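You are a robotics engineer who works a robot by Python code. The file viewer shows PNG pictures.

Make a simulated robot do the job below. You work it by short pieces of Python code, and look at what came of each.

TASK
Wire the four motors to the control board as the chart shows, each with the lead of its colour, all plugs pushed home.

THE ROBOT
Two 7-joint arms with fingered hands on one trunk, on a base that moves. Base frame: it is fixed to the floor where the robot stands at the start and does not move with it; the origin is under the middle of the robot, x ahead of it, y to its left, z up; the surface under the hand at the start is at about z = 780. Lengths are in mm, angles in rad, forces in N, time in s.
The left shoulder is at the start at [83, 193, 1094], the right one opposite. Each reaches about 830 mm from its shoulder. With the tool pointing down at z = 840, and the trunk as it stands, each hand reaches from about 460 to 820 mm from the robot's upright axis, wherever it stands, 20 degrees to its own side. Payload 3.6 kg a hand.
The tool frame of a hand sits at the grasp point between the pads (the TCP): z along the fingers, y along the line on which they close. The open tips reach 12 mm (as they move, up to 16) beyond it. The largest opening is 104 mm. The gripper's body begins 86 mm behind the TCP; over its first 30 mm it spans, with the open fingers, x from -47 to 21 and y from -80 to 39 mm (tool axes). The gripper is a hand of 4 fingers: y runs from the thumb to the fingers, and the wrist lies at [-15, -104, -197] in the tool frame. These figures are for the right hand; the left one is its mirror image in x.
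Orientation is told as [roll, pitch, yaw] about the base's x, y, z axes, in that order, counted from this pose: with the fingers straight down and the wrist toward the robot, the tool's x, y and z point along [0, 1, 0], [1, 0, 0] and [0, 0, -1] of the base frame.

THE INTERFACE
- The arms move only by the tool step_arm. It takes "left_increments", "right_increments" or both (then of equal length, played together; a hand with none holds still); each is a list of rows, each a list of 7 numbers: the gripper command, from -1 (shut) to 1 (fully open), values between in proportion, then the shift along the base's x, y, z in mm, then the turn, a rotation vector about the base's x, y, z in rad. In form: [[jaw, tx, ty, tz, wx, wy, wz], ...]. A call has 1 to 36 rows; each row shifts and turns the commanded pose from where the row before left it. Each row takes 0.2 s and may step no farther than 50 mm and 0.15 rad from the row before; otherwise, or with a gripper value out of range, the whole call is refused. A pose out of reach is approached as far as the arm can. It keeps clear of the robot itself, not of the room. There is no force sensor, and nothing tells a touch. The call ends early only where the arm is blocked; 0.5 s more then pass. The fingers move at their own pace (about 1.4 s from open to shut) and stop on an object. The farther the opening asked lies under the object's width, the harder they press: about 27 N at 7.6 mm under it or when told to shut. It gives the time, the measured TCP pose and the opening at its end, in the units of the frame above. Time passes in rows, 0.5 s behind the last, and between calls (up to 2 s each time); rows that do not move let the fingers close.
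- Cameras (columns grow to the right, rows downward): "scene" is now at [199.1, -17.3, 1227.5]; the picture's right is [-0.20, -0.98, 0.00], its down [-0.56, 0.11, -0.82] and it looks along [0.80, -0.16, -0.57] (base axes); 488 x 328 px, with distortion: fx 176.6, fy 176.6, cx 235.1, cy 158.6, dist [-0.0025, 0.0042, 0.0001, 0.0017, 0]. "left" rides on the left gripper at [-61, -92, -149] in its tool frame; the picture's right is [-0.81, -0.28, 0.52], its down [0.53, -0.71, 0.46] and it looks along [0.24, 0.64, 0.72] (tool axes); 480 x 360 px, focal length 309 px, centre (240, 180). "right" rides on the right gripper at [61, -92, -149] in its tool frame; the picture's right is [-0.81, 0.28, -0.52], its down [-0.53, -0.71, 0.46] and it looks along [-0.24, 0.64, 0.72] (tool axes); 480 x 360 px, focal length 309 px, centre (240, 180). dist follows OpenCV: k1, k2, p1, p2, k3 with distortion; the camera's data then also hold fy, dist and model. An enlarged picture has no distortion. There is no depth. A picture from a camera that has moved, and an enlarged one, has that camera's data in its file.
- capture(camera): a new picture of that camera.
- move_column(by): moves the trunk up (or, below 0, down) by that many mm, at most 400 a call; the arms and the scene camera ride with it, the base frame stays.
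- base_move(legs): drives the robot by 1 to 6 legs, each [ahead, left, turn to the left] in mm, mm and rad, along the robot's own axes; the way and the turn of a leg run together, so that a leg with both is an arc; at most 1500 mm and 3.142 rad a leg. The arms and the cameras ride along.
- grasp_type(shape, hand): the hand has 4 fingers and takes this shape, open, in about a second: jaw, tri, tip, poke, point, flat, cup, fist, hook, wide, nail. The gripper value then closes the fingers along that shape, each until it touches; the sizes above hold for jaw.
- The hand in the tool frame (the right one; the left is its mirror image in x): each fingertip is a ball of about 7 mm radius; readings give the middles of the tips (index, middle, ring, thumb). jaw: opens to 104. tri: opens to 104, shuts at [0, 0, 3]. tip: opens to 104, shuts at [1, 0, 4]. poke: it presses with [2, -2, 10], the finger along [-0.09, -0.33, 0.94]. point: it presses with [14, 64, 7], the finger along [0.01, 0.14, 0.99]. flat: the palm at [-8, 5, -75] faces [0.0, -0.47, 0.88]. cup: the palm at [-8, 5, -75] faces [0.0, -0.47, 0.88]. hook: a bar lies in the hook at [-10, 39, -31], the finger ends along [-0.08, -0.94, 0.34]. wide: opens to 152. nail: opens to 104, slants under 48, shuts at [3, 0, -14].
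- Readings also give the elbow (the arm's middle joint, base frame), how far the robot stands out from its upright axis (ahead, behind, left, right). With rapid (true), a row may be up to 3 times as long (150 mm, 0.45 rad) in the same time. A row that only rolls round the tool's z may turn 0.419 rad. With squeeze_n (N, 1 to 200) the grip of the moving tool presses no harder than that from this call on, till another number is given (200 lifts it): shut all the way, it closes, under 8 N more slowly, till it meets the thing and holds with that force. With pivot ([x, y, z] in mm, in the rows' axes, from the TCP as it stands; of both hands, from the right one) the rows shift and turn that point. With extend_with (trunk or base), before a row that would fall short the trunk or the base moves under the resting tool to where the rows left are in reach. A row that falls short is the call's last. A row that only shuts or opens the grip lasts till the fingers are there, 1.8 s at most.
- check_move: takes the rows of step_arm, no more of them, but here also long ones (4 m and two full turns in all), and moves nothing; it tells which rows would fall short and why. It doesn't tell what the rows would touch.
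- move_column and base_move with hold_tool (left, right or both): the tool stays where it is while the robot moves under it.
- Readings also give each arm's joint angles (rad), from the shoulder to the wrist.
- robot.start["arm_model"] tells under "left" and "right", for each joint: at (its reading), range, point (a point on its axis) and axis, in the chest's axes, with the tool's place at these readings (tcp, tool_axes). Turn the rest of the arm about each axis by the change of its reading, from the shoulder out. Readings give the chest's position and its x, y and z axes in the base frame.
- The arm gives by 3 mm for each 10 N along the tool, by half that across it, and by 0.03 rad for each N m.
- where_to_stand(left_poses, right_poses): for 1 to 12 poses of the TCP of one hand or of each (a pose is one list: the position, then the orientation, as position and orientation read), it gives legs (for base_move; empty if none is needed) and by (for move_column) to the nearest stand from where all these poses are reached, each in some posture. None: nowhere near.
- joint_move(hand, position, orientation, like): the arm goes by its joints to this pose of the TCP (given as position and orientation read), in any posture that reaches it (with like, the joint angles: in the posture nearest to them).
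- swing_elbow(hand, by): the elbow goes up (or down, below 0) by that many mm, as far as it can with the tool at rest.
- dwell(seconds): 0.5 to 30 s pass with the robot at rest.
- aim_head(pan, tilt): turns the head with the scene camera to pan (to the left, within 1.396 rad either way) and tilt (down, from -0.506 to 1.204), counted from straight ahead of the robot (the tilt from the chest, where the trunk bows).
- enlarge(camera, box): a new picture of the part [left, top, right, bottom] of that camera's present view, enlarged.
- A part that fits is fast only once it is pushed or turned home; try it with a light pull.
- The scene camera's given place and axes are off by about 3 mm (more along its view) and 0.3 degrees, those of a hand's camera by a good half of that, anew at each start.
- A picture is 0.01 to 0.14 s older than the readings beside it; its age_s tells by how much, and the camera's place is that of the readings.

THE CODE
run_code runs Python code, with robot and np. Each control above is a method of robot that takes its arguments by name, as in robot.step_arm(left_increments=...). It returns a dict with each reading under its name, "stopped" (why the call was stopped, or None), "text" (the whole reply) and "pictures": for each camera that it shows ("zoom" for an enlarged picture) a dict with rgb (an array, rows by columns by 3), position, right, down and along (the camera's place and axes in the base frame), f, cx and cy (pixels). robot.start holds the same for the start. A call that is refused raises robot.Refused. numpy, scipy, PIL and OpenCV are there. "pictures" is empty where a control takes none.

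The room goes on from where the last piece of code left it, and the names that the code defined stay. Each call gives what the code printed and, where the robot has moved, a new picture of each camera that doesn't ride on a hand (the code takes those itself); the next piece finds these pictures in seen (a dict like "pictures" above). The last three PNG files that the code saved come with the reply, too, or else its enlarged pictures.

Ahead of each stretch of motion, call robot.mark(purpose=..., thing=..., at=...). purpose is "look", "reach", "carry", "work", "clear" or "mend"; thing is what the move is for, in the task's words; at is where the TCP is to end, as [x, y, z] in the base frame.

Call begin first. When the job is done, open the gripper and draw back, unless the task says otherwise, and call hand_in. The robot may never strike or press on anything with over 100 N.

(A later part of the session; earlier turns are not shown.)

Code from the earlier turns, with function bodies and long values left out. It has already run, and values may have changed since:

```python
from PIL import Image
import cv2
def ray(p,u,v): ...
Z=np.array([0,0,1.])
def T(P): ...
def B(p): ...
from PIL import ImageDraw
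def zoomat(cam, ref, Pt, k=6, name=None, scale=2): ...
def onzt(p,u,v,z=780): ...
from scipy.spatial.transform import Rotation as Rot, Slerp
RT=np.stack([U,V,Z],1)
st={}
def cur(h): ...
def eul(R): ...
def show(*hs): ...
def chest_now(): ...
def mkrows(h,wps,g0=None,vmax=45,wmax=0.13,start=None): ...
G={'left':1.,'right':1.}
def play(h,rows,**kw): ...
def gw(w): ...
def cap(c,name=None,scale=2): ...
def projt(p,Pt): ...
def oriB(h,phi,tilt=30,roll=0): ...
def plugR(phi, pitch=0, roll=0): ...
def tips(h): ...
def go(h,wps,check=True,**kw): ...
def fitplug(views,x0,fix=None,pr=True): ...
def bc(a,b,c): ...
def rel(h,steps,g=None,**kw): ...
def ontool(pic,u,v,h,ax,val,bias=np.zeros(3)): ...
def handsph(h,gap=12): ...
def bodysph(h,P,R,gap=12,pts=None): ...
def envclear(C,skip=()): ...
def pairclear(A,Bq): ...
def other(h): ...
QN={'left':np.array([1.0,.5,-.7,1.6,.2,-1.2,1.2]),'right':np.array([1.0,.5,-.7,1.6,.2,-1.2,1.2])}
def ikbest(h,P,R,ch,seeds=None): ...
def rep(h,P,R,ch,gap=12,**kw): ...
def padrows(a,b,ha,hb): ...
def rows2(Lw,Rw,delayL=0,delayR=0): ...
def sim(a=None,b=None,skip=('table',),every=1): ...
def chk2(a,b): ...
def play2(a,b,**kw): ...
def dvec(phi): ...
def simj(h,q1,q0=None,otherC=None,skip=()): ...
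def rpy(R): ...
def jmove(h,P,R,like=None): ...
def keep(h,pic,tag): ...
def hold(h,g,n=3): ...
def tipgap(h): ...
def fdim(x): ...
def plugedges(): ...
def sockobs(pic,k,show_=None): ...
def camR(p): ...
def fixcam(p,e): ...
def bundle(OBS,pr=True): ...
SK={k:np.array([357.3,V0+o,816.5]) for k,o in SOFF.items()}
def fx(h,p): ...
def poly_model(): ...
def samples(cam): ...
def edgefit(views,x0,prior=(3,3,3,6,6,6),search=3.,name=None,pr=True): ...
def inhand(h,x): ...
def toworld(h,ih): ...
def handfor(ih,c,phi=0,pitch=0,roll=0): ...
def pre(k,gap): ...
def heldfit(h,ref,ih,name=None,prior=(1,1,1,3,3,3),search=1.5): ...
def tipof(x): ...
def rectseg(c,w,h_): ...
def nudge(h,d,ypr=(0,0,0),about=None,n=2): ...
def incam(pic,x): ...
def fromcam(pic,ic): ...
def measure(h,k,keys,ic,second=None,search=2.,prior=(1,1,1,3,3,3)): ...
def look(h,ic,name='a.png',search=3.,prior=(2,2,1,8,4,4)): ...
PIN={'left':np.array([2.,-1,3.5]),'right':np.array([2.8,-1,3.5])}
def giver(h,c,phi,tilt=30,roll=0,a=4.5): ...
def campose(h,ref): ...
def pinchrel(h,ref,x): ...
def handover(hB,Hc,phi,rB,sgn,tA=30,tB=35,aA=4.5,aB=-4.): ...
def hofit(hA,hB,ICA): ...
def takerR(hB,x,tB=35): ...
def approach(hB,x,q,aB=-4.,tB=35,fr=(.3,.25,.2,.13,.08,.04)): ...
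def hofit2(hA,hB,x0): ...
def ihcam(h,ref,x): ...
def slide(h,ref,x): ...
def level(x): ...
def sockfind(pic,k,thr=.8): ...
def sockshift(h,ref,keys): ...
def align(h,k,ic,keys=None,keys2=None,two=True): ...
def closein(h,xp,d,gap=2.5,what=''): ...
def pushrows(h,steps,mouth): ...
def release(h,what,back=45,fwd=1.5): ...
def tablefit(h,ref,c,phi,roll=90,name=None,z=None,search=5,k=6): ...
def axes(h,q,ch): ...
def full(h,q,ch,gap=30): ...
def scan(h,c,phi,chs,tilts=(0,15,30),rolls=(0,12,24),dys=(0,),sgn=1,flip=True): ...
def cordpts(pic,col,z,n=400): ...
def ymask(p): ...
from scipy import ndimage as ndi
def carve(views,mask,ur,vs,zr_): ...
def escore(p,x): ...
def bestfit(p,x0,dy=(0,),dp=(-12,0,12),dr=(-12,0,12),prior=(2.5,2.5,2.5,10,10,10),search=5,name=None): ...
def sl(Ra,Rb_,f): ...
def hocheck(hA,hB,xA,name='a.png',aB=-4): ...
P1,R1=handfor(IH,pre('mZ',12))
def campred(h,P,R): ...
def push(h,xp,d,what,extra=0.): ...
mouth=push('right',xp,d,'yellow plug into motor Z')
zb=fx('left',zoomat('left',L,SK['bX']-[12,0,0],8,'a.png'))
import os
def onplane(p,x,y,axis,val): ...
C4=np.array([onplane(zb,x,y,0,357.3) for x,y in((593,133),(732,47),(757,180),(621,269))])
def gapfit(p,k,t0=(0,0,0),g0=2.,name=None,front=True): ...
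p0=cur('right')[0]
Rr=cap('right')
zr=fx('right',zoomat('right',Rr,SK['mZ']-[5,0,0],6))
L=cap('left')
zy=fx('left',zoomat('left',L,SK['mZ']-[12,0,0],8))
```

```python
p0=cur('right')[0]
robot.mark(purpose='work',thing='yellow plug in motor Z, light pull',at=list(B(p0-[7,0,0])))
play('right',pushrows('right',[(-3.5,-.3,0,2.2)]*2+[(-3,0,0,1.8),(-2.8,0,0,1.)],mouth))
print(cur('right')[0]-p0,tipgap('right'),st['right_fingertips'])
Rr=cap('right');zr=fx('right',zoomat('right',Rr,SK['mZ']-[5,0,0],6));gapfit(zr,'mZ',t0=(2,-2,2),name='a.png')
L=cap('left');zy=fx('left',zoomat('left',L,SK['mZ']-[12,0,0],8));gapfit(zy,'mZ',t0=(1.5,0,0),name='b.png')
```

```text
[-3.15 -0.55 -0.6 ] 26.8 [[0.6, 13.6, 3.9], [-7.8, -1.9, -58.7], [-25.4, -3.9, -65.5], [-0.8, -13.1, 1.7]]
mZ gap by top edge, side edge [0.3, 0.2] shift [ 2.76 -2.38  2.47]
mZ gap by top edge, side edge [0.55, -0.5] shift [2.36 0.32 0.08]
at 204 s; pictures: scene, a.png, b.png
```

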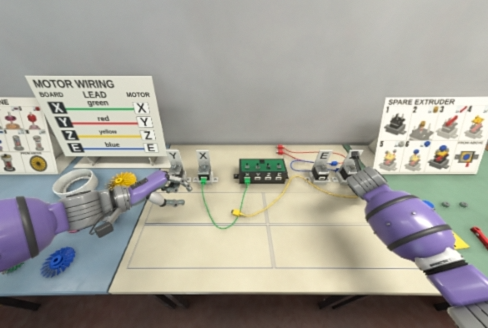

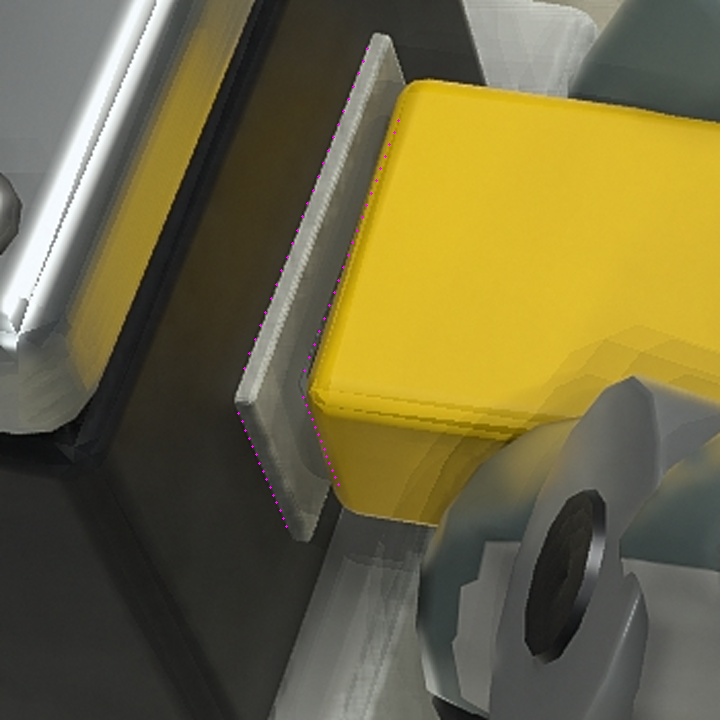

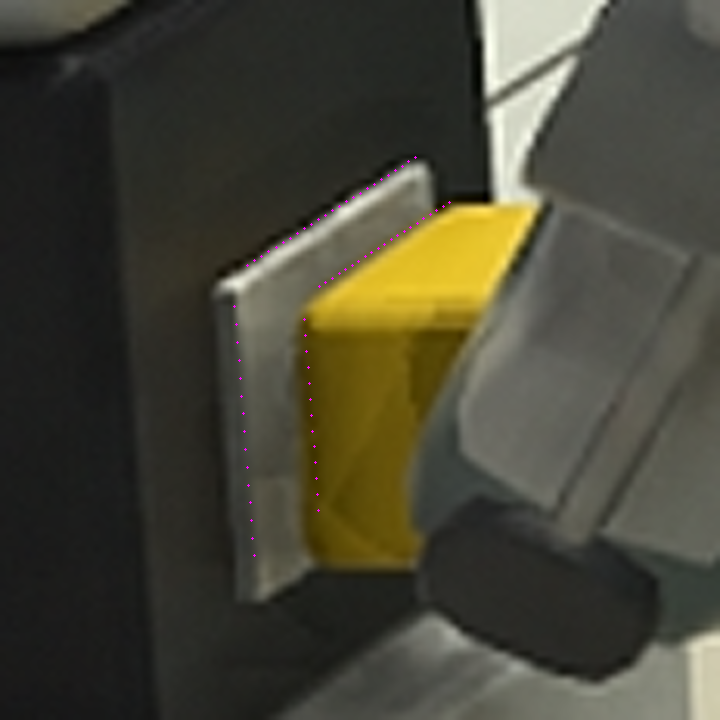

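```python
p0=cur('right')[0]
play('right',pushrows('right',[(-1.8,0,0,0),(-1.7,0,0,0)],mouth))
print(cur('right')[0]-p0,tipgap('right'),st['right_fingertips'])
Rr=cap('right');zr=fx('right',zoomat('right',Rr,SK['mZ']-[5,0,0],6));gapfit(zr,'mZ',t0=(2,-2,2),name='a.png')
L=cap('left');zy=fx('left',zoomat('left',L,SK['mZ']-[12,0,0],8));gapfit(zy,'mZ',t0=(1.5,0,0),name='b.png')
```

```text
[-1.99  0.53 -0.7 ] 26.5 [[0.6, 12.7, 4.7], [-7.8, -1.9, -58.7], [-25.4, -3.9, -65.5], [-1.1, -13.5, 1.1]]
mZ gap by top edge, side edge [0.65, 0.45] shift [ 2.43 -3.25  2.79]
mZ gap by top edge, side edge [0.95, 0.6] shift [ 3.18  0.77 -0.39]
at 205 s; pictures: scene, a.png, b.png
```

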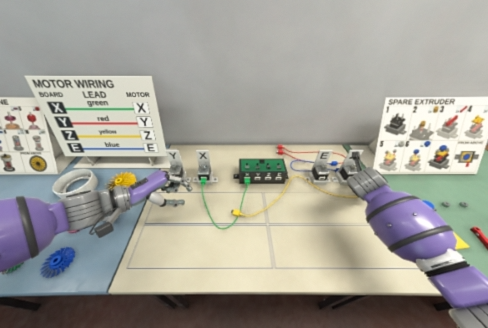

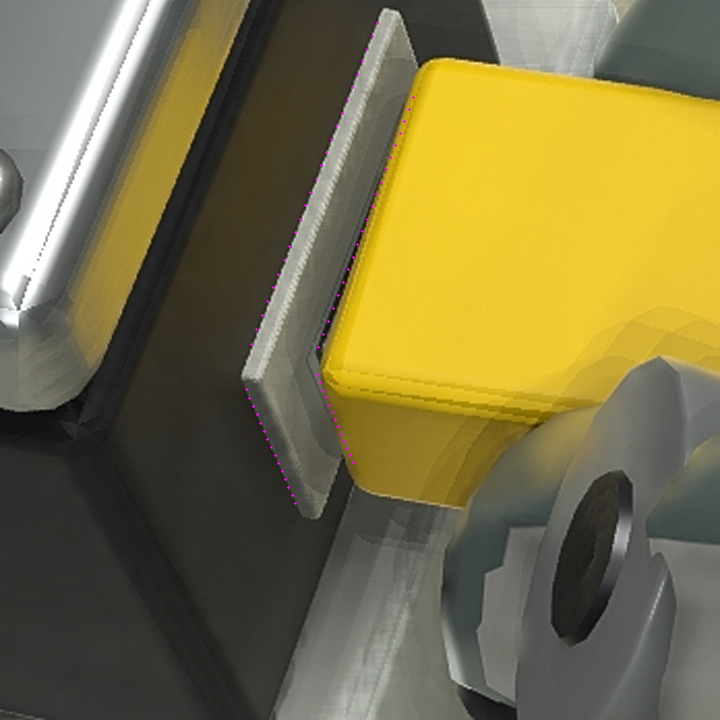

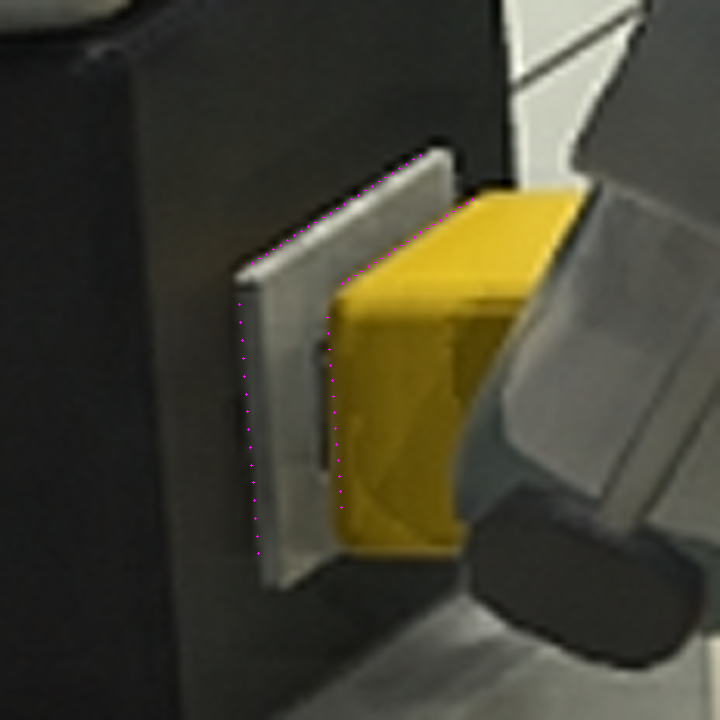

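```python
robot.mark(purpose='clear',thing='yellow plug in motor Z',at=list(B(cur('right')[0])))
play('right',[[gw(29),0,0,0,0,0,0]]*3)
print(tipgap('right'))
Rr=cap('right');zr=fx('right',zoomat('right',Rr,SK['mZ']-[5,0,0],6));gapfit(zr,'mZ',t0=(2,-2,2),name='a.png')
L=cap('left');zy=fx('left',zoomat('left',L,SK['mZ']-[12,0,0],8));gapfit(zy,'mZ',t0=(1.5,0,0),name='b.png')
```

```text
43.8
mZ gap by top edge, side edge [0.75, 0.1] shift [ 1.78 -3.02  2.44]
mZ gap by top edge, side edge [1.3, -0.1] shift [2.47 0.38 0.04]
at 206 s; pictures: scene, a.png, b.png
```

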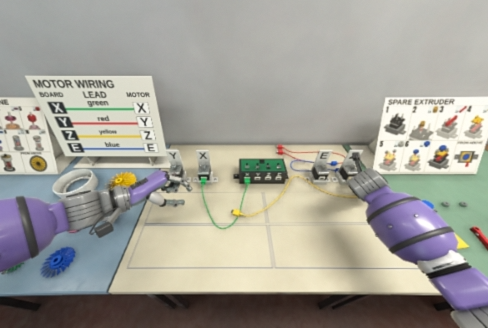

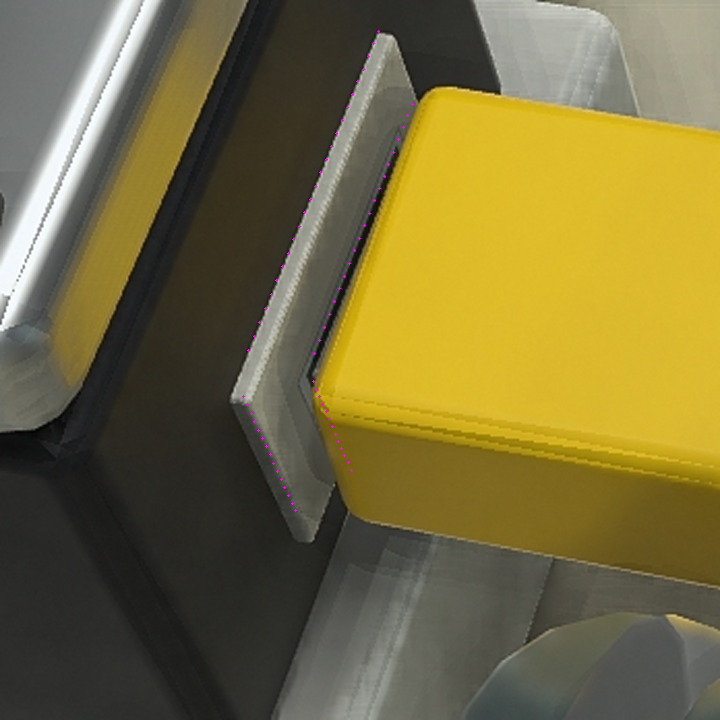

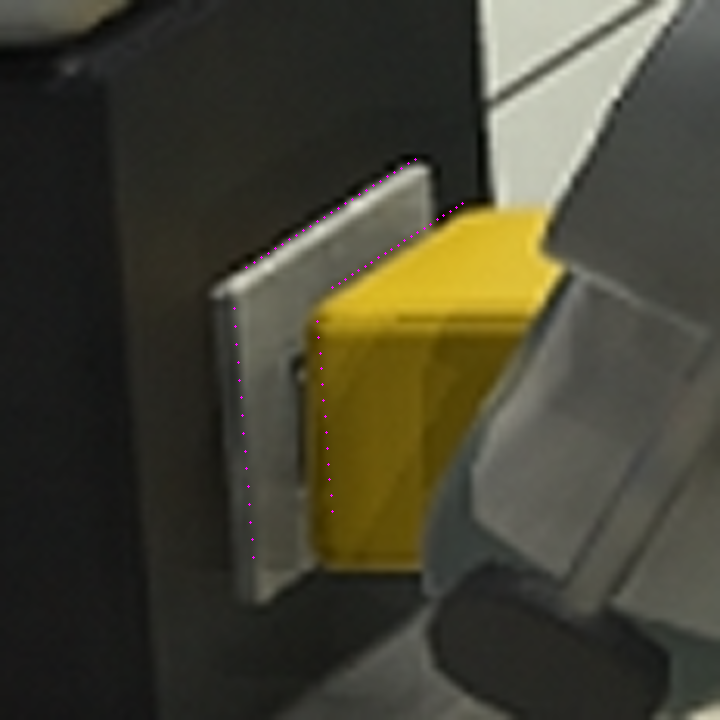

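```python
fs=sorted(os.listdir('pics'),key=lambda s:int(s.split('_')[0]) if s.split('_')[0].isdigit() else -1);print(len(fs),fs[:5],fs[-5:])
cand=[]
for f in fs:
    if f.endswith('zoom.png'):
        r=np.array(Image.open('pics/'+f).convert('RGB')).astype(float)
        g=((r[...,1]>r[...,0]*1.8+15)&(r[...,1]>r[...,2]*1.2)&(r[...,1]>80)).mean();dk=(r.max(2)<70).mean()
        if g>.08 and dk>.2:cand.append(f)
print(cand)
ims=[]
for f in cand[:36]:
    im=Image.open('pics/'+f).convert('RGB').resize((260,195));ImageDraw.Draw(im).text((5,5),f,fill=(255,0,255));ims.append(np.array(im))
while len(ims)%6:ims.append(ims[0]*0)
Image.fromarray(np.vstack([np.hstack(ims[i:i+6]) for i in range(0,len(ims),6)])).save('a.png')
```

```text
934 ['000_scene.png', '000_left.json', '000_left.png', '000_scene.json', '000_right.png'] ['595_left.json', '596_zoom.json', '596_zoom.png', '597_scene.png', '597_scene.json']
['068_zoom.png', '192_zoom.png', '193_zoom.png', '222_zoom.png', '230_zoom.png', '232_zoom.png', '233_zoom.png', '236_zoom.png', '239_zoom.png', '242_zoom.png', '243_zoom.png', '245_zoom.png', '247_zoom.png', '248_zoom.png', '255_zoom.png', '257_zoom.png', '259_zoom.png', '260_zoom.png', '264_zoom.png', '268_zoom.png', '273_zoom.png', '277_zoom.png', '281_zoom.png', '284_zoom.png', '288_zoom.png', '293_zoom.png', '295_zoom.png', '321_zoom.png', '328_zoom.png', '355_zoom.png', '358_zoom.png', '359_zoom.png', '365_zoom.png', '366_zoom.png', '371_zoom.png', '372_zoom.png', '380_zoom.png', '384_zoom.png', '388_zoom.png', '391_zoom.png', '394_zoom.png', '398_zoom.png', '569_zoom.png']
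at 206 s; pictures: a.png
```

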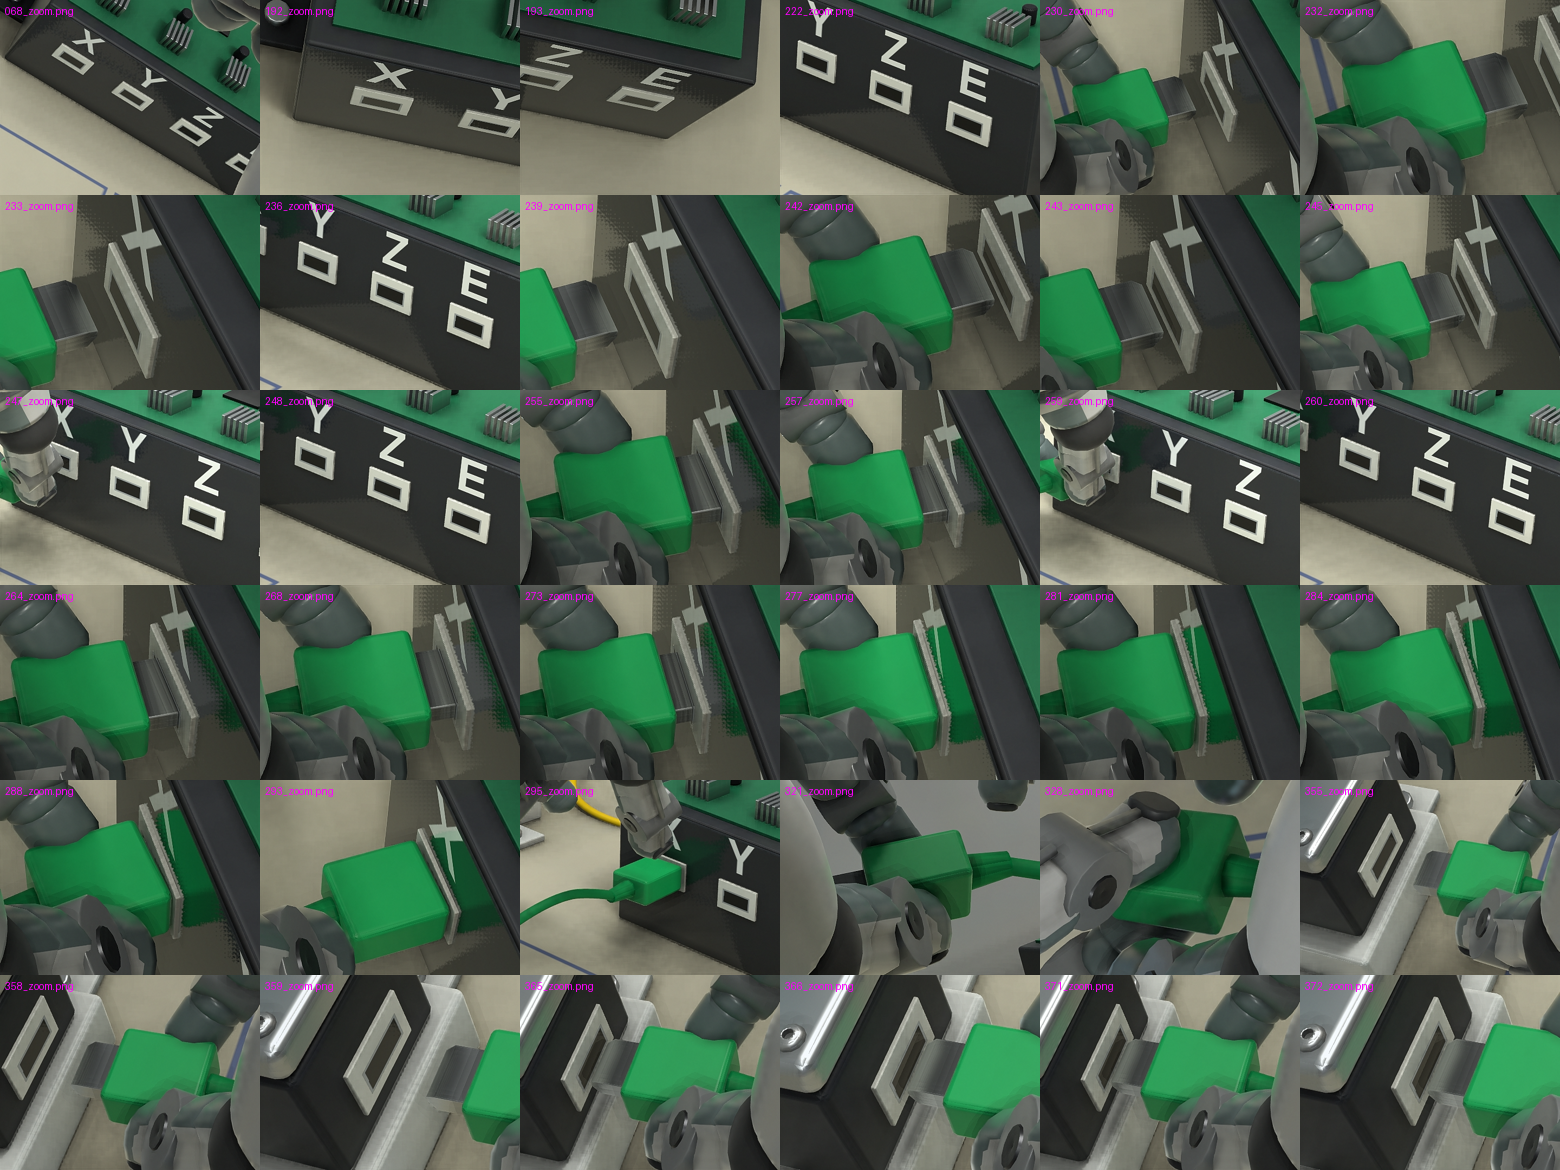

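```python
ims=[]
for f in ['384_zoom.png','388_zoom.png','391_zoom.png','394_zoom.png','398_zoom.png']:
    im=Image.open('pics/'+f).convert('RGB');ImageDraw.Draw(im).text((5,5),f,fill=(255,0,255));ims.append(np.array(im))
ims.append(zr['rgb'])
Image.fromarray(np.vstack([np.hstack(ims[i:i+3]) for i in (0,3)])).save('a.png')
```

```text
at 206 s; pictures: a.png
```

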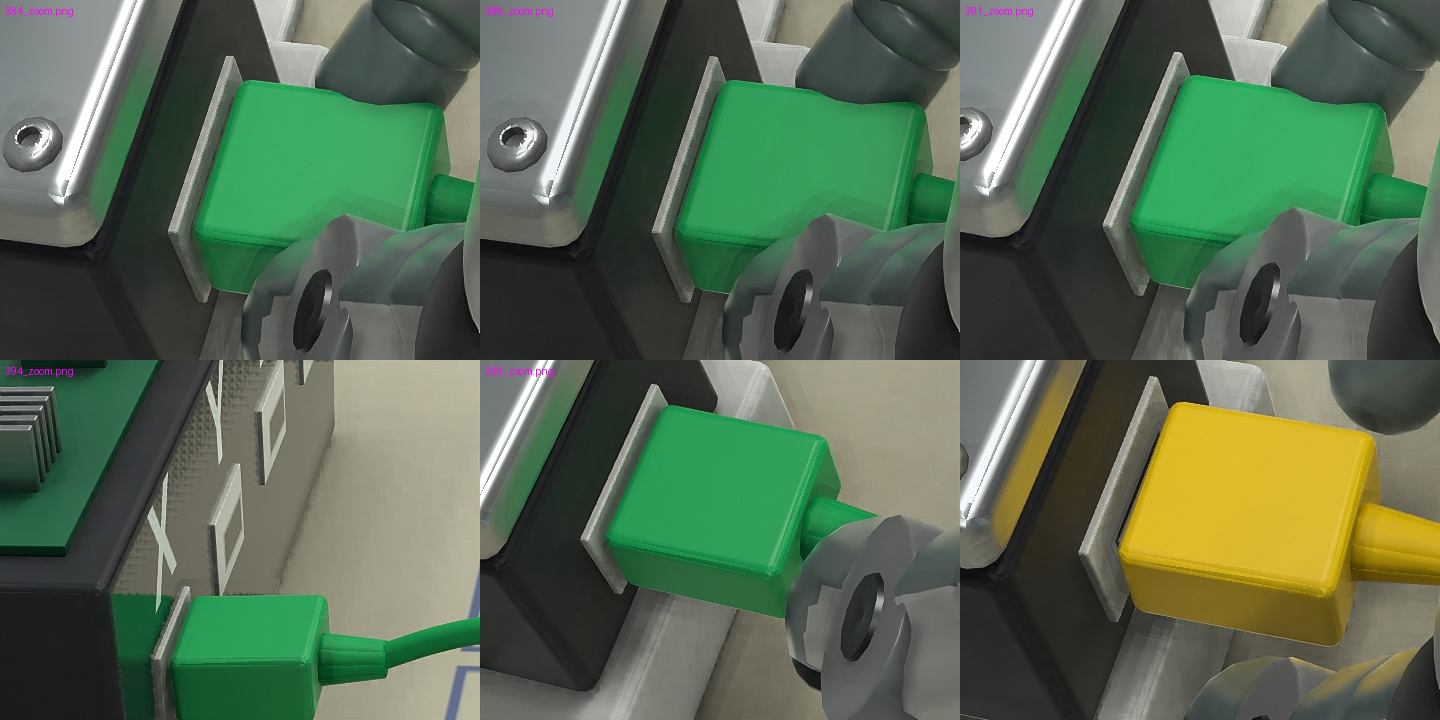

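```python
xs=np.r_[SK['mZ']+[1.78,-3.02,2.44]-[12.6,0,0],0,0,0]
zz=fx('right',zoomat('right',Rr,xs[:3],5));xs=edgefit([zz],xs,prior=(.7,.7,.7,2,2,2),search=1.5,name='a.png');q=pinchrel('right',Rr,xs);show('right');print(eul(R1))
def push2(h,steps):
    """steps: (du,dv,dz,twist deg about the fingers' axis that brings the thumb forward)"""
    p,R=cur(h);sg=1 if h=='right' else -1;arm=-(R@PIN[h]);rows=[]
    for du,dv,dz,tw in steps:
        rv=R[:,2]*np.radians(tw)*sg;dp=np.array([du,dv,dz])+np.cross(rv,arm)
        rows.append([float(G[h])]+list(map(float,RT@dp))+list(map(float,RT@rv)))
    return play(h,rows)
def gauge(h,k,t0=(2,-2,2),name='a.png'):
    r=cap(h);z_=fx(h,zoomat(h,r,SK[k]-[5,0,0],6));return gapfit(z_,k,t0=t0,name=name)
import json
def loadpic(n):
    j=json.load(open(f'pics/{n}_zoom.json'));j['rgb']=np.array(Image.open(f'pics/{n}_zoom.png').convert('RGB'));return j
print({k:v for k,v in loadpic(391).items() if k!='rgb'})
```

```text
edgefit [ 346.38 -737.84  818.65    0.17    2.86    0.65] n [196]
pinch in plug axes [-5.9  -0.95 -2.72] pinch line [-0.02 -1.   -0.04]
right p [ 335.4  -739.17  816.9 ] ypr [-90.99   2.75  37.93] w 30.7 q [0.782, 0.695, -0.353, 1.508, -0.031, -1.262, 2.164] elb [ -83.44 -684.11  975.7 ]
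base [-249.64 -296.46] -0.001 chest [-204.98 -299.88 1205.4 ] pitch 0.405 stopped None t 206.3
[-92.03   0.21  36.58]
{'position': [864.5, 44.3, 976.5], 'right': [-0.9808, 0.1404, -0.1353], 'down': [0.1949, 0.7194, -0.6667], 'along': [0.0037, -0.6802, -0.7329], 'f': 1852.7, 'cx': 408.0, 'cy': -162.0, 'age_s': 0.023}
at 206 s; pictures: a.png
```

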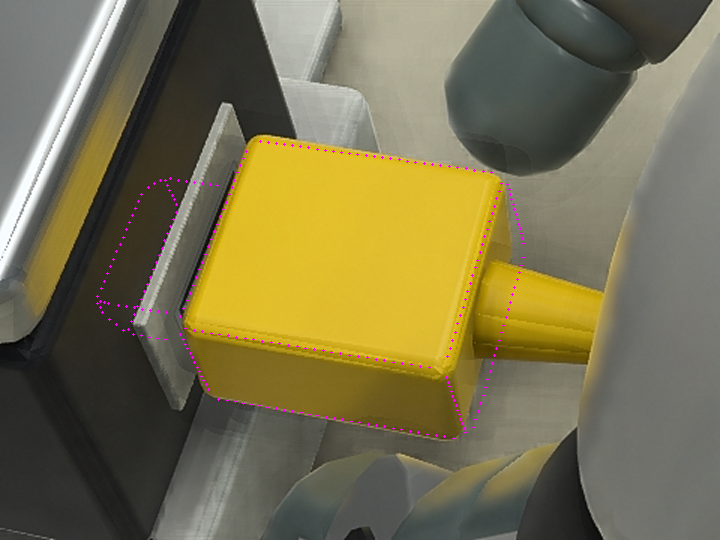

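```python
p,R=cur('right');Rn=oriB('right',0,36,0);pin=p+R@PIN['right'];Pn=pin+[0,.6,1.2]-Rn@PIN['right']
robot.mark(purpose='mend',thing='yellow plug in motor Z, push fully home',at=list(B(Pn+[2,0,0])))
play('right',mkrows('right',[(Pn,Rn,gw(24))])+[[-1.,0,0,0,0,0,0]]*4)
print(tipgap('right'),st['right_fingertips']);gauge('right','mZ',name='a.png')
p0=cur('right')[0]
push2('right',[(1.6,.1,0,1.4)]*7)
print(cur('right')[0]-p0,tipgap('right'),st['right_fingertips']);gauge('right','mZ',name='b.png')
L=cap('left');zy=fx('left',zoomat('left',L,SK['mZ']-[12,0,0],8));gapfit(zy,'mZ',t0=(1.5,0,0),name='c.png')
```

```text
26.4 [[1.2, 12.5, 3.8], [-8.0, -3.1, -57.9], [-25.2, -6.1, -65.1], [1.6, -13.9, 2.9]]
mZ gap by top edge, side edge [0.7, -0.0] shift [ 2.75 -2.99  2.82]
[ 5.35 -1.64  1.4 ] 27.5 [[-0.5, 13.2, 4.5], [-8.1, -2.1, -59.2], [-26.2, -4.2, -66.2], [-3.6, -14.1, 2.9]]
mZ gap by top edge, side edge [-0.5, -0.5] shift [ 2.01 -5.43  3.58]
mZ gap by top edge, side edge [-0.45, -0.5] shift [ 2.47 -0.17  2.14]
at 211 s; pictures: scene, a.png, b.png, c.png
```

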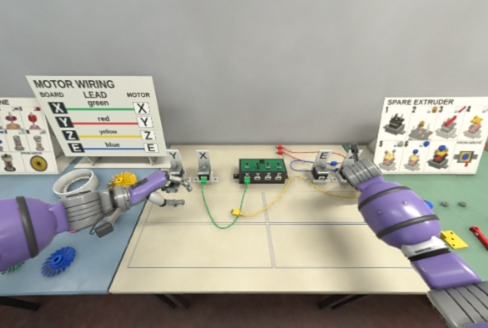

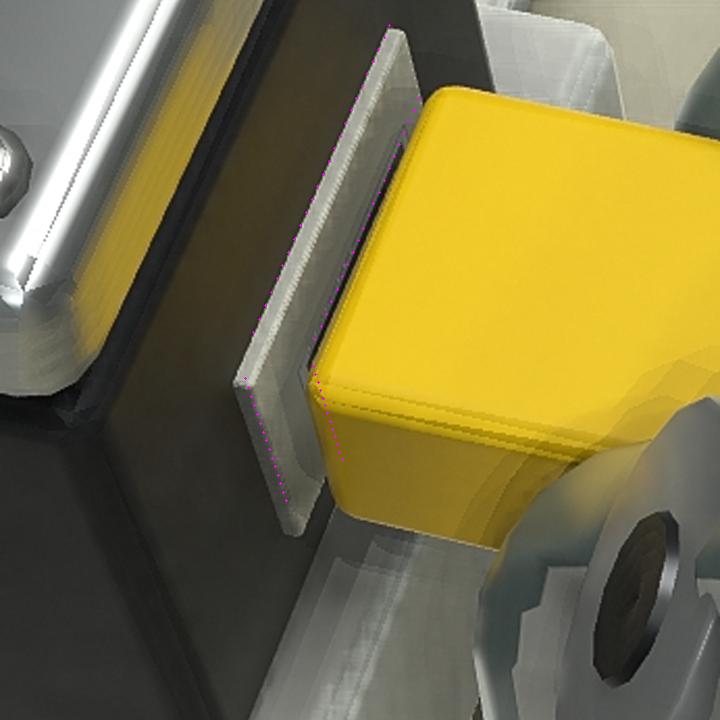

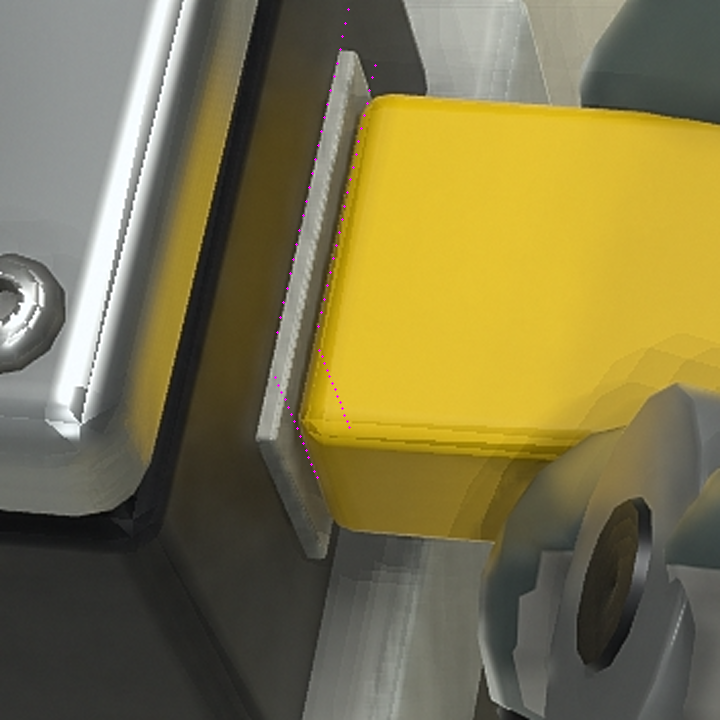

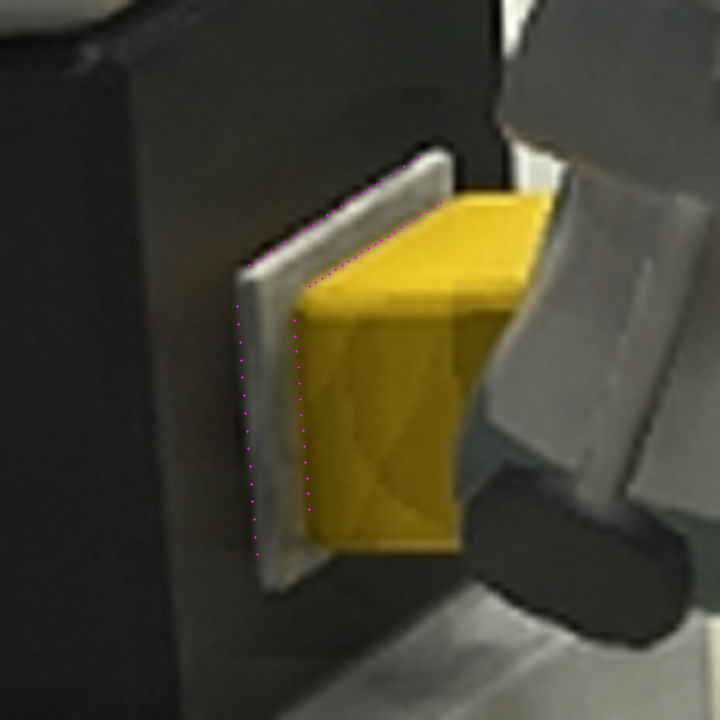

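```python
p0=cur('right')[0]
robot.mark(purpose='work',thing='yellow plug in motor Z, light pull',at=list(B(p0-[5,0,0])))
push2('right',[(-3.2,-.2,0,-3.3)]*3+[(-2.6,0,0,0)])
print(cur('right')[0]-p0,tipgap('right'),st['right_fingertips']);gauge('right','mZ',name='a.png')
L=cap('left');zy=fx('left',zoomat('left',L,SK['mZ']-[12,0,0],8));gapfit(zy,'mZ',t0=(1.5,0,0),name='b.png')
zl=fx('left',zoomat('left',L,[212,-303,790],7));x2=bestfit(zl,[210,-298,791,68,20,0],dy=(-10,10),dp=(-10,0,10),dr=(-15,0,15),prior=(5,5,2,12,12,12),search=7,name='c.png')
```

```text
[-5.36  2.41 -1.1 ] 27.6 [[-0.5, 13.2, 4.5], [-8.1, -2.1, -59.2], [-26.2, -4.2, -66.2], [2.3, -14.1, 1.7]]
mZ gap by top edge, side edge [-0.45, -0.5] shift [ 2.49 -1.29  1.78]
mZ gap by top edge, side edge [-0.5, -0.5] shift [ 0.57 -0.59  0.86]
scores [3.59, 3.51, 3.39, 3.27, 3.24]
edgefit [ 213.52 -303.02  792.38   56.66   19.8    11.76] n [124]
at 212 s; pictures: scene, a.png, b.png, c.png
```

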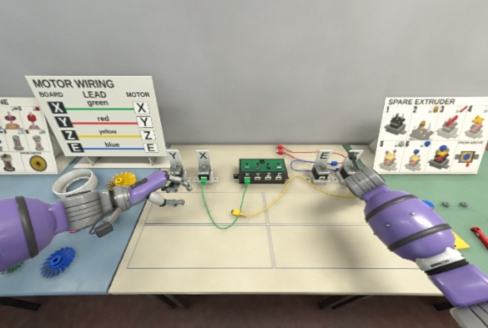

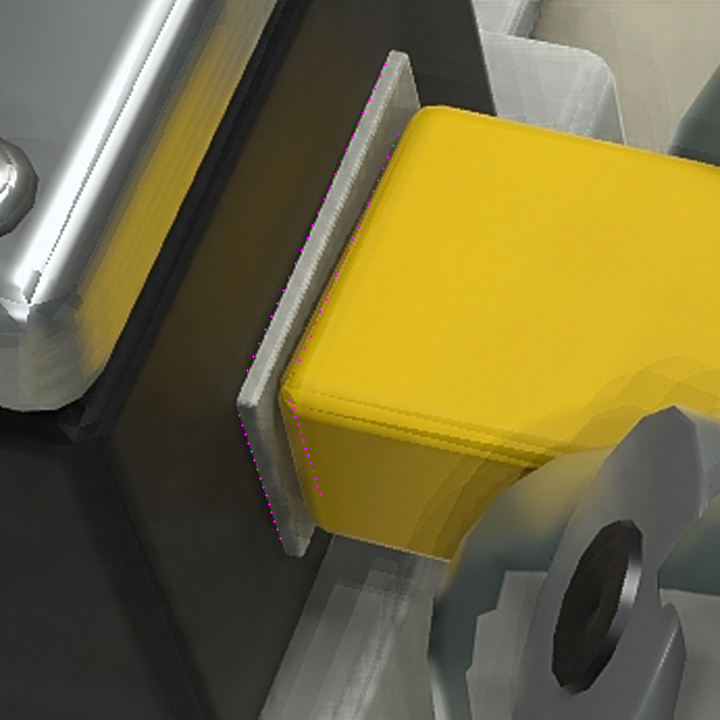

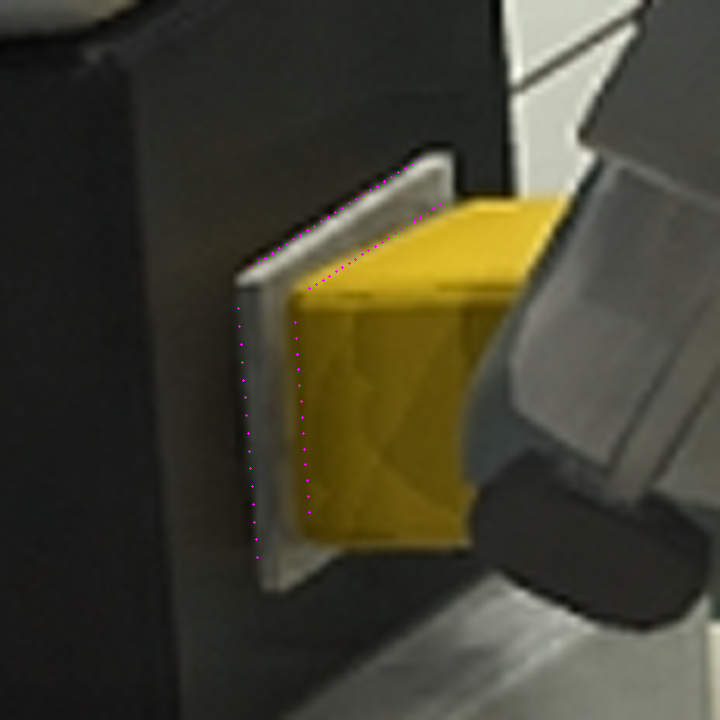

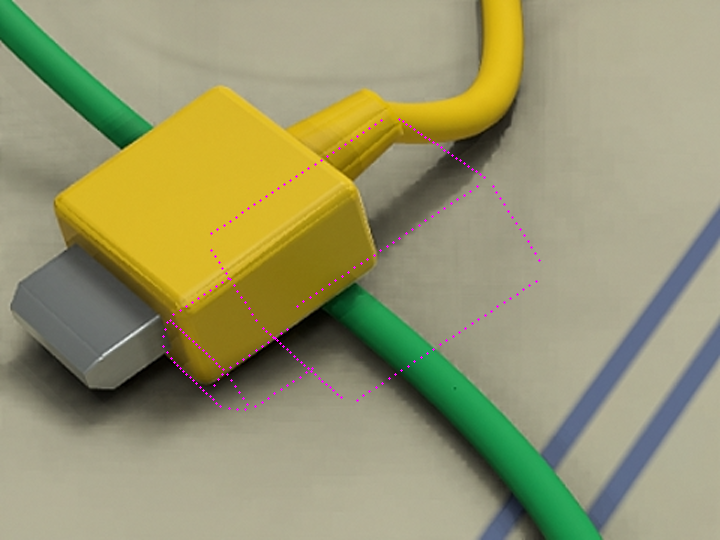

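```python
c0=onzt(zl,215/1.5,232/1.5,793);print(c0)
zl=fx('left',zoomat('left',L,c0,7));x2=bestfit(zl,[*c0,68,20,0],dy=(-10,10),dp=(-8,8),dr=(-12,12),prior=(3,3,3,12,12,12),search=4,name='a.png')
sc=cap('scene');zs=zoomat('scene',sc,[213,-305,792],8)
xs=bestfit(zs,np.r_[212.8,-305.8,792,x2[3:]],dp=(0,),dr=(0,),prior=(3,3,1,5,5,5),search=4,name='b.png')
ch=chest_now()
for t in (15,25,35):
    Rg=plugR(*x2[3:])@oriB('right',0,t);Pg=x2[:3]-4*plugR(*x2[3:])[:,0]-Rg@PIN['right'];print(t,Pg,eul(Rg));q,C=rep('right',Pg,Rg,ch,gap=30,seeds=[np.array(st['right_joint angles']),QN['right']]);print('  low',(C[:,2]-C[:,3]).round(1)[[0,7]])
```

```text
[ 226.59 -298.86  793.  ]
scores [7.19, 7.07, 5.94, 5.14, 4.91]
edgefit [ 227.38 -300.06  791.87   66.19   11.66   -7.26] n [252]
scores [5.7]
edgefit [ 218.43 -303.03  791.42   59.63   11.81  -12.94] n [209]
15 [ 225.19 -306.64  796.11] [-22.33  -7.11   3.25]
  right q [ 0.7   0.05 -0.79  1.81 -0.47 -1.59  1.11] err 0.0 marg 0.42 elb [ -91. -488.  898.] wr [  97. -282.  978.] [(93.8, 'board', 4), (107.1, 'sinks', 4)]
  low [788.3 782.9]
25 [ 225.06 -307.16  795.55] [-22.33  -7.11  13.25]
  right q [ 0.8   0.27 -0.96  1.9  -0.27 -1.51  1.42] err 0.0 marg 0.5 elb [ -66. -555.  914.] wr [  85. -314.  970.] [(96.3, 'board', 4), (109.0, 'sinks', 4)]
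  low [787.8 782.4]
35 [ 224.97 -307.58  794.9 ] [-22.33  -7.11  23.25]
  right q [ 0.76  0.38 -0.96  1.95 -0.24 -1.32  1.56] err 0.0 marg 0.56 elb [ -80. -586.  917.] wr [  74. -345.  956.] [(98.5, 'board', 4), (111.1, 'sinks', 4)]
  low [787.4 781.9]
at 212 s; pictures: a.png, b.png
```

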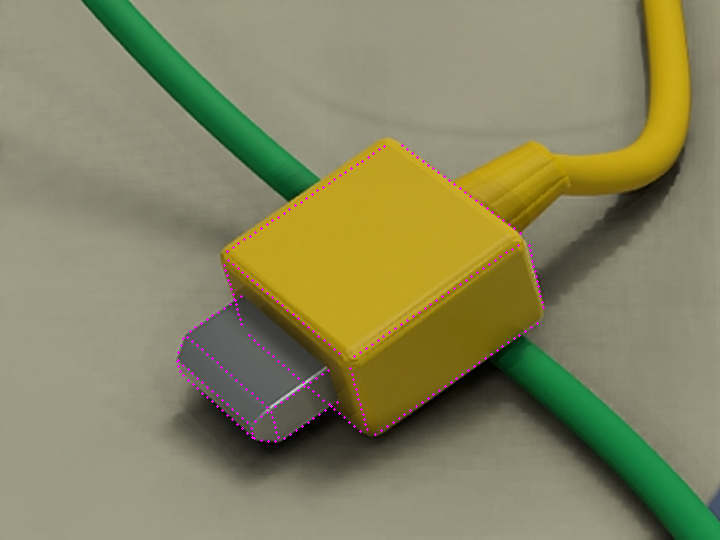

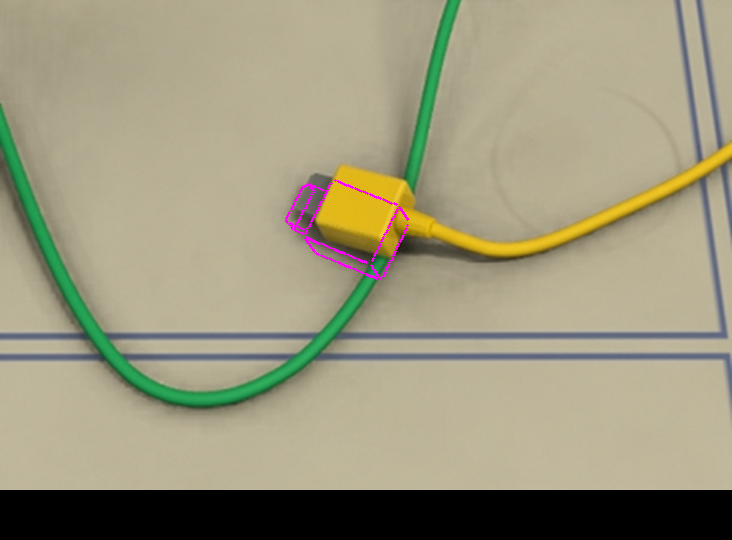

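```python
Rp=plugR(*x2[3:]);Rg=Rp@oriB('right',0,35);Pg=x2[:3]-3.5*Rp[:,0]-Rg@PIN['right']
p,R=cur('right');Pb=p-45*R[:,2]
robot.mark(purpose='clear',thing='yellow plug in motor Z',at=list(B(Pb)))
play('right',[[-1.,*map(float,RT@[1.,0,0]),0,0,0]]+[[gw(29),0,0,0,0,0,0]]*3+mkrows('right',[(Pb,None,gw(32),15)],g0=gw(29)))
gauge('right','mZ',name='c.png')
wps=[([260,-640,900],sl(R,Rg,.25),gw(32),42),([225,-420,890],sl(R,Rg,.85),gw(32),45),(Pg-30*Rg[:,2],Rg,gw(32),28)]
b=mkrows('right',wps);sim(None,b)
robot.mark(purpose='reach',thing='yellow lead, second plug',at=list(B(Pg)))
go('right',wps);show('right')
Rr=cap('right');L=cap('left')
zr=fx('right',zoomat('right',Rr,x2[:3],6));xr=bestfit(zr,x2,dp=(-6,6),dr=(-6,6),prior=(2.5,2.5,1.5,6,6,6),search=5,name='a.png');q=pinchrel('right',Rr,xr)
zoomat('left',L,x2[:3]+[0,0,12],4,'b.png');
```

```text
mZ gap by top edge, side edge [-0.4, -0.5] shift [ 1.77 -2.51  2.13]
sim 14 {'pair': (144.6, (2, 27), 13), 'left': (138.6, 'motX', 0, 0), 'right': (56.9, 'motZ', 0, 0)} ikerr {'left': 0, 'right': np.float64(0.0)}
    left [ 1.29  1.26 -1.42  1.92  0.19  0.27  1.31] elb [ -93.  181. 1119.]
    right [ 0.82  0.44 -1.    2.06 -0.18 -1.41  1.59] elb [ -68. -604.  929.]
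right p [ 217.37 -315.07  821.4 ] ypr [-22.4   -7.56  23.2 ] w 30.4 q [0.824, 0.442, -1.014, 2.053, -0.187, -1.412, 1.602] elb [ -64.41 -603.76  930.7 ]
base [-249.64 -296.46] -0.001 chest [-205.99 -299.57 1205.4 ] pitch 0.405 stopped None t 217.4
scores [6.01, 6.01, 6.0, 5.82]
edgefit [ 225.07 -301.46  795.4    63.94   16.52   -8.55] n [198]
pinch in plug axes [-18.58  -1.91  20.47] pinch line [ 0.03 -1.   -0.01]
at 217 s; pictures: scene, c.png, a.png, b.png
```

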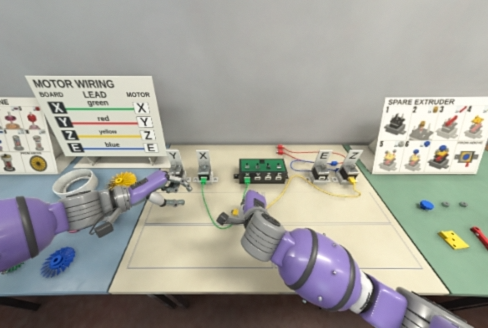

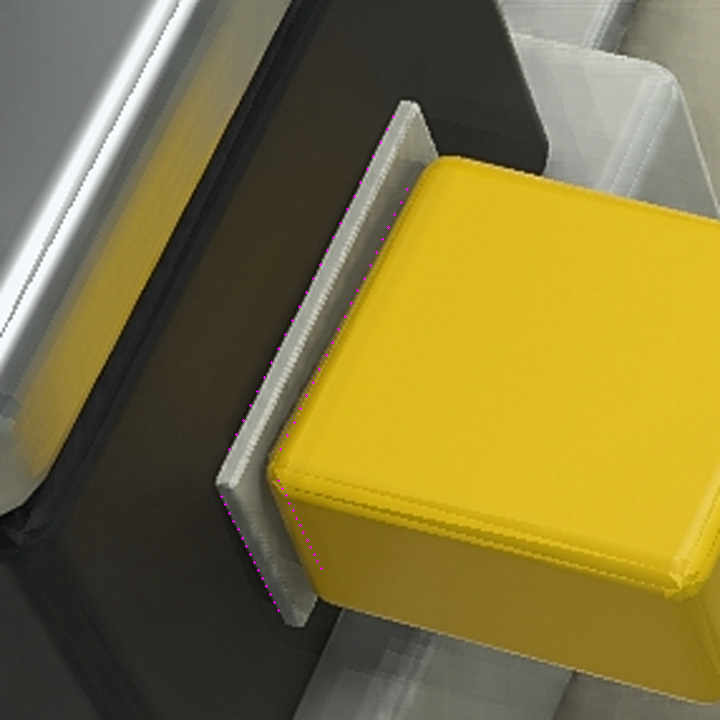

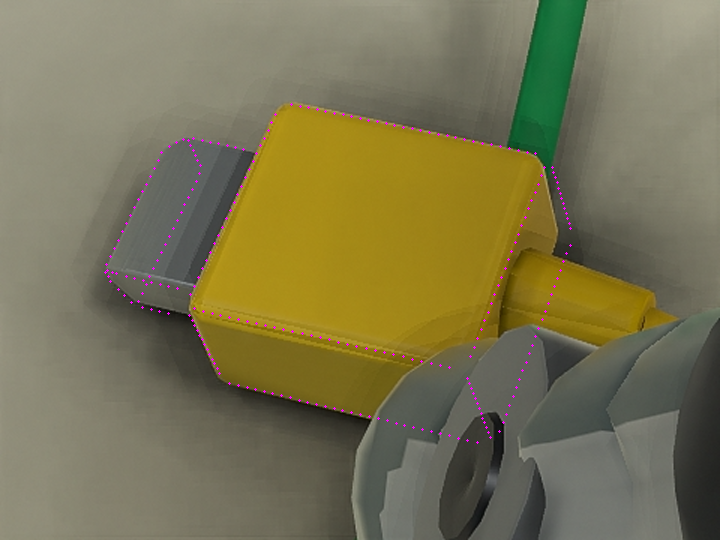

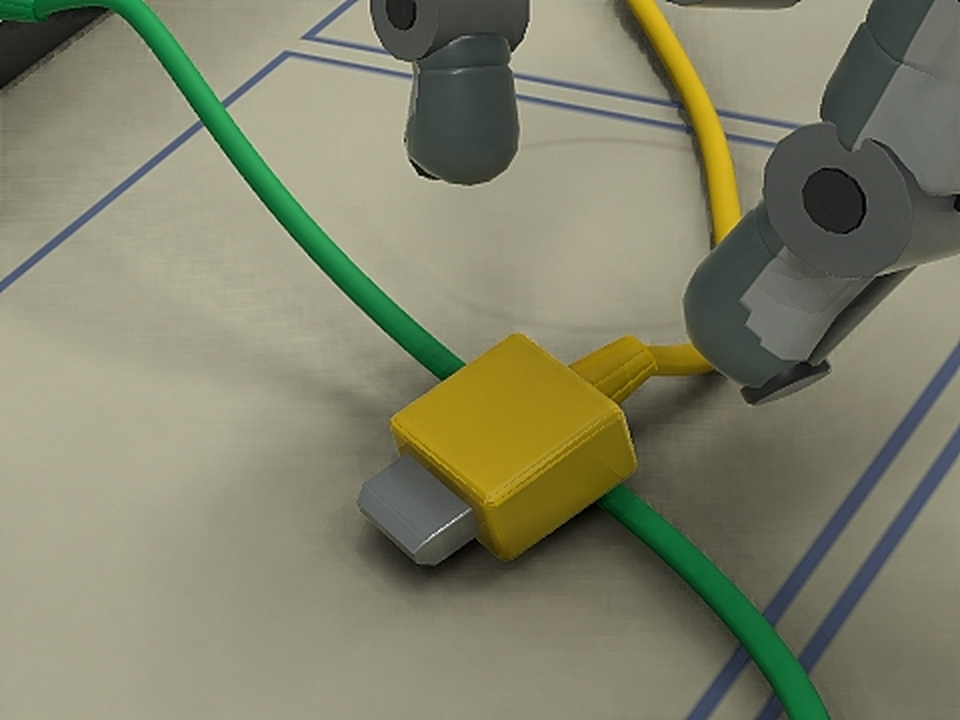

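```python
dv_=xr[:3]-T(Rr['position']);dv_/=np.linalg.norm(dv_);xm=np.r_[xr[:3]+dv_*(792.5-xr[2])/dv_[2],(xr[3:]+x2[3:])/2]
q=pinchrel('right',Rr,xm)
def approach2(h,x,q,what,aB=-4.,tB=35,fr=(.33,.3,.2,.11,.06)):
    p,Rc=cur(h);Rp=plugR(*x[3:]);R=takerR(h,x,tB);d=Rp@(np.array([aB,0,0])-q)-(R-Rc)@PIN[h];rv=Rot.from_matrix(R@Rc.T).as_rotvec()
    ax=R[:,2];dl=d-ax*(d@ax);da=d-dl;rows=[]
    for i,f in enumerate(fr):
        k=(.5,.3,.2,0,0,0,0,0)[i];rows.append([float(G[h])]+list(map(float,RT@(da*f+dl*k)))+list(map(float,RT@rv*k)))
    robot.mark(purpose='reach',thing=what,at=list(B(p+d)));return play(h,rows)
approach2('right',xm,q,'yellow lead, second plug',aB=-3.5)
Rr=cap('right');L=cap('left')
zl=fx('left',zoomat('left',L,x2[:3],7));x2b=edgefit([zl],x2,prior=(2,2,1,6,6,6),search=3)
hocheck('left','right',x2b,'b.png',aB=-3.5)
zr=fx('right',zoomat('right',Rr,xm[:3],6));xr=edgefit([zr],xm,prior=(2,2,1,6,6,6),search=3,name='a.png');q=pinchrel('right',Rr,xr)
```

```text
pinch in plug axes [-18.76  -0.07  24.24] pinch line [ 0.01 -1.    0.  ]
edgefit [ 229.01 -298.59  791.7    66.12   11.46   -7.28] n [244]
index [-11.32 -23.97   0.94] thumb [-12.28  22.75   0.77]
edgefit [ 227.3  -300.04  794.06   63.48   16.32   -8.42] n [224]
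pinch in plug axes [-5.21 -1.95 -0.22] pinch line [ 0.02 -1.   -0.01]
at 219 s; pictures: scene, b.png, a.png
```

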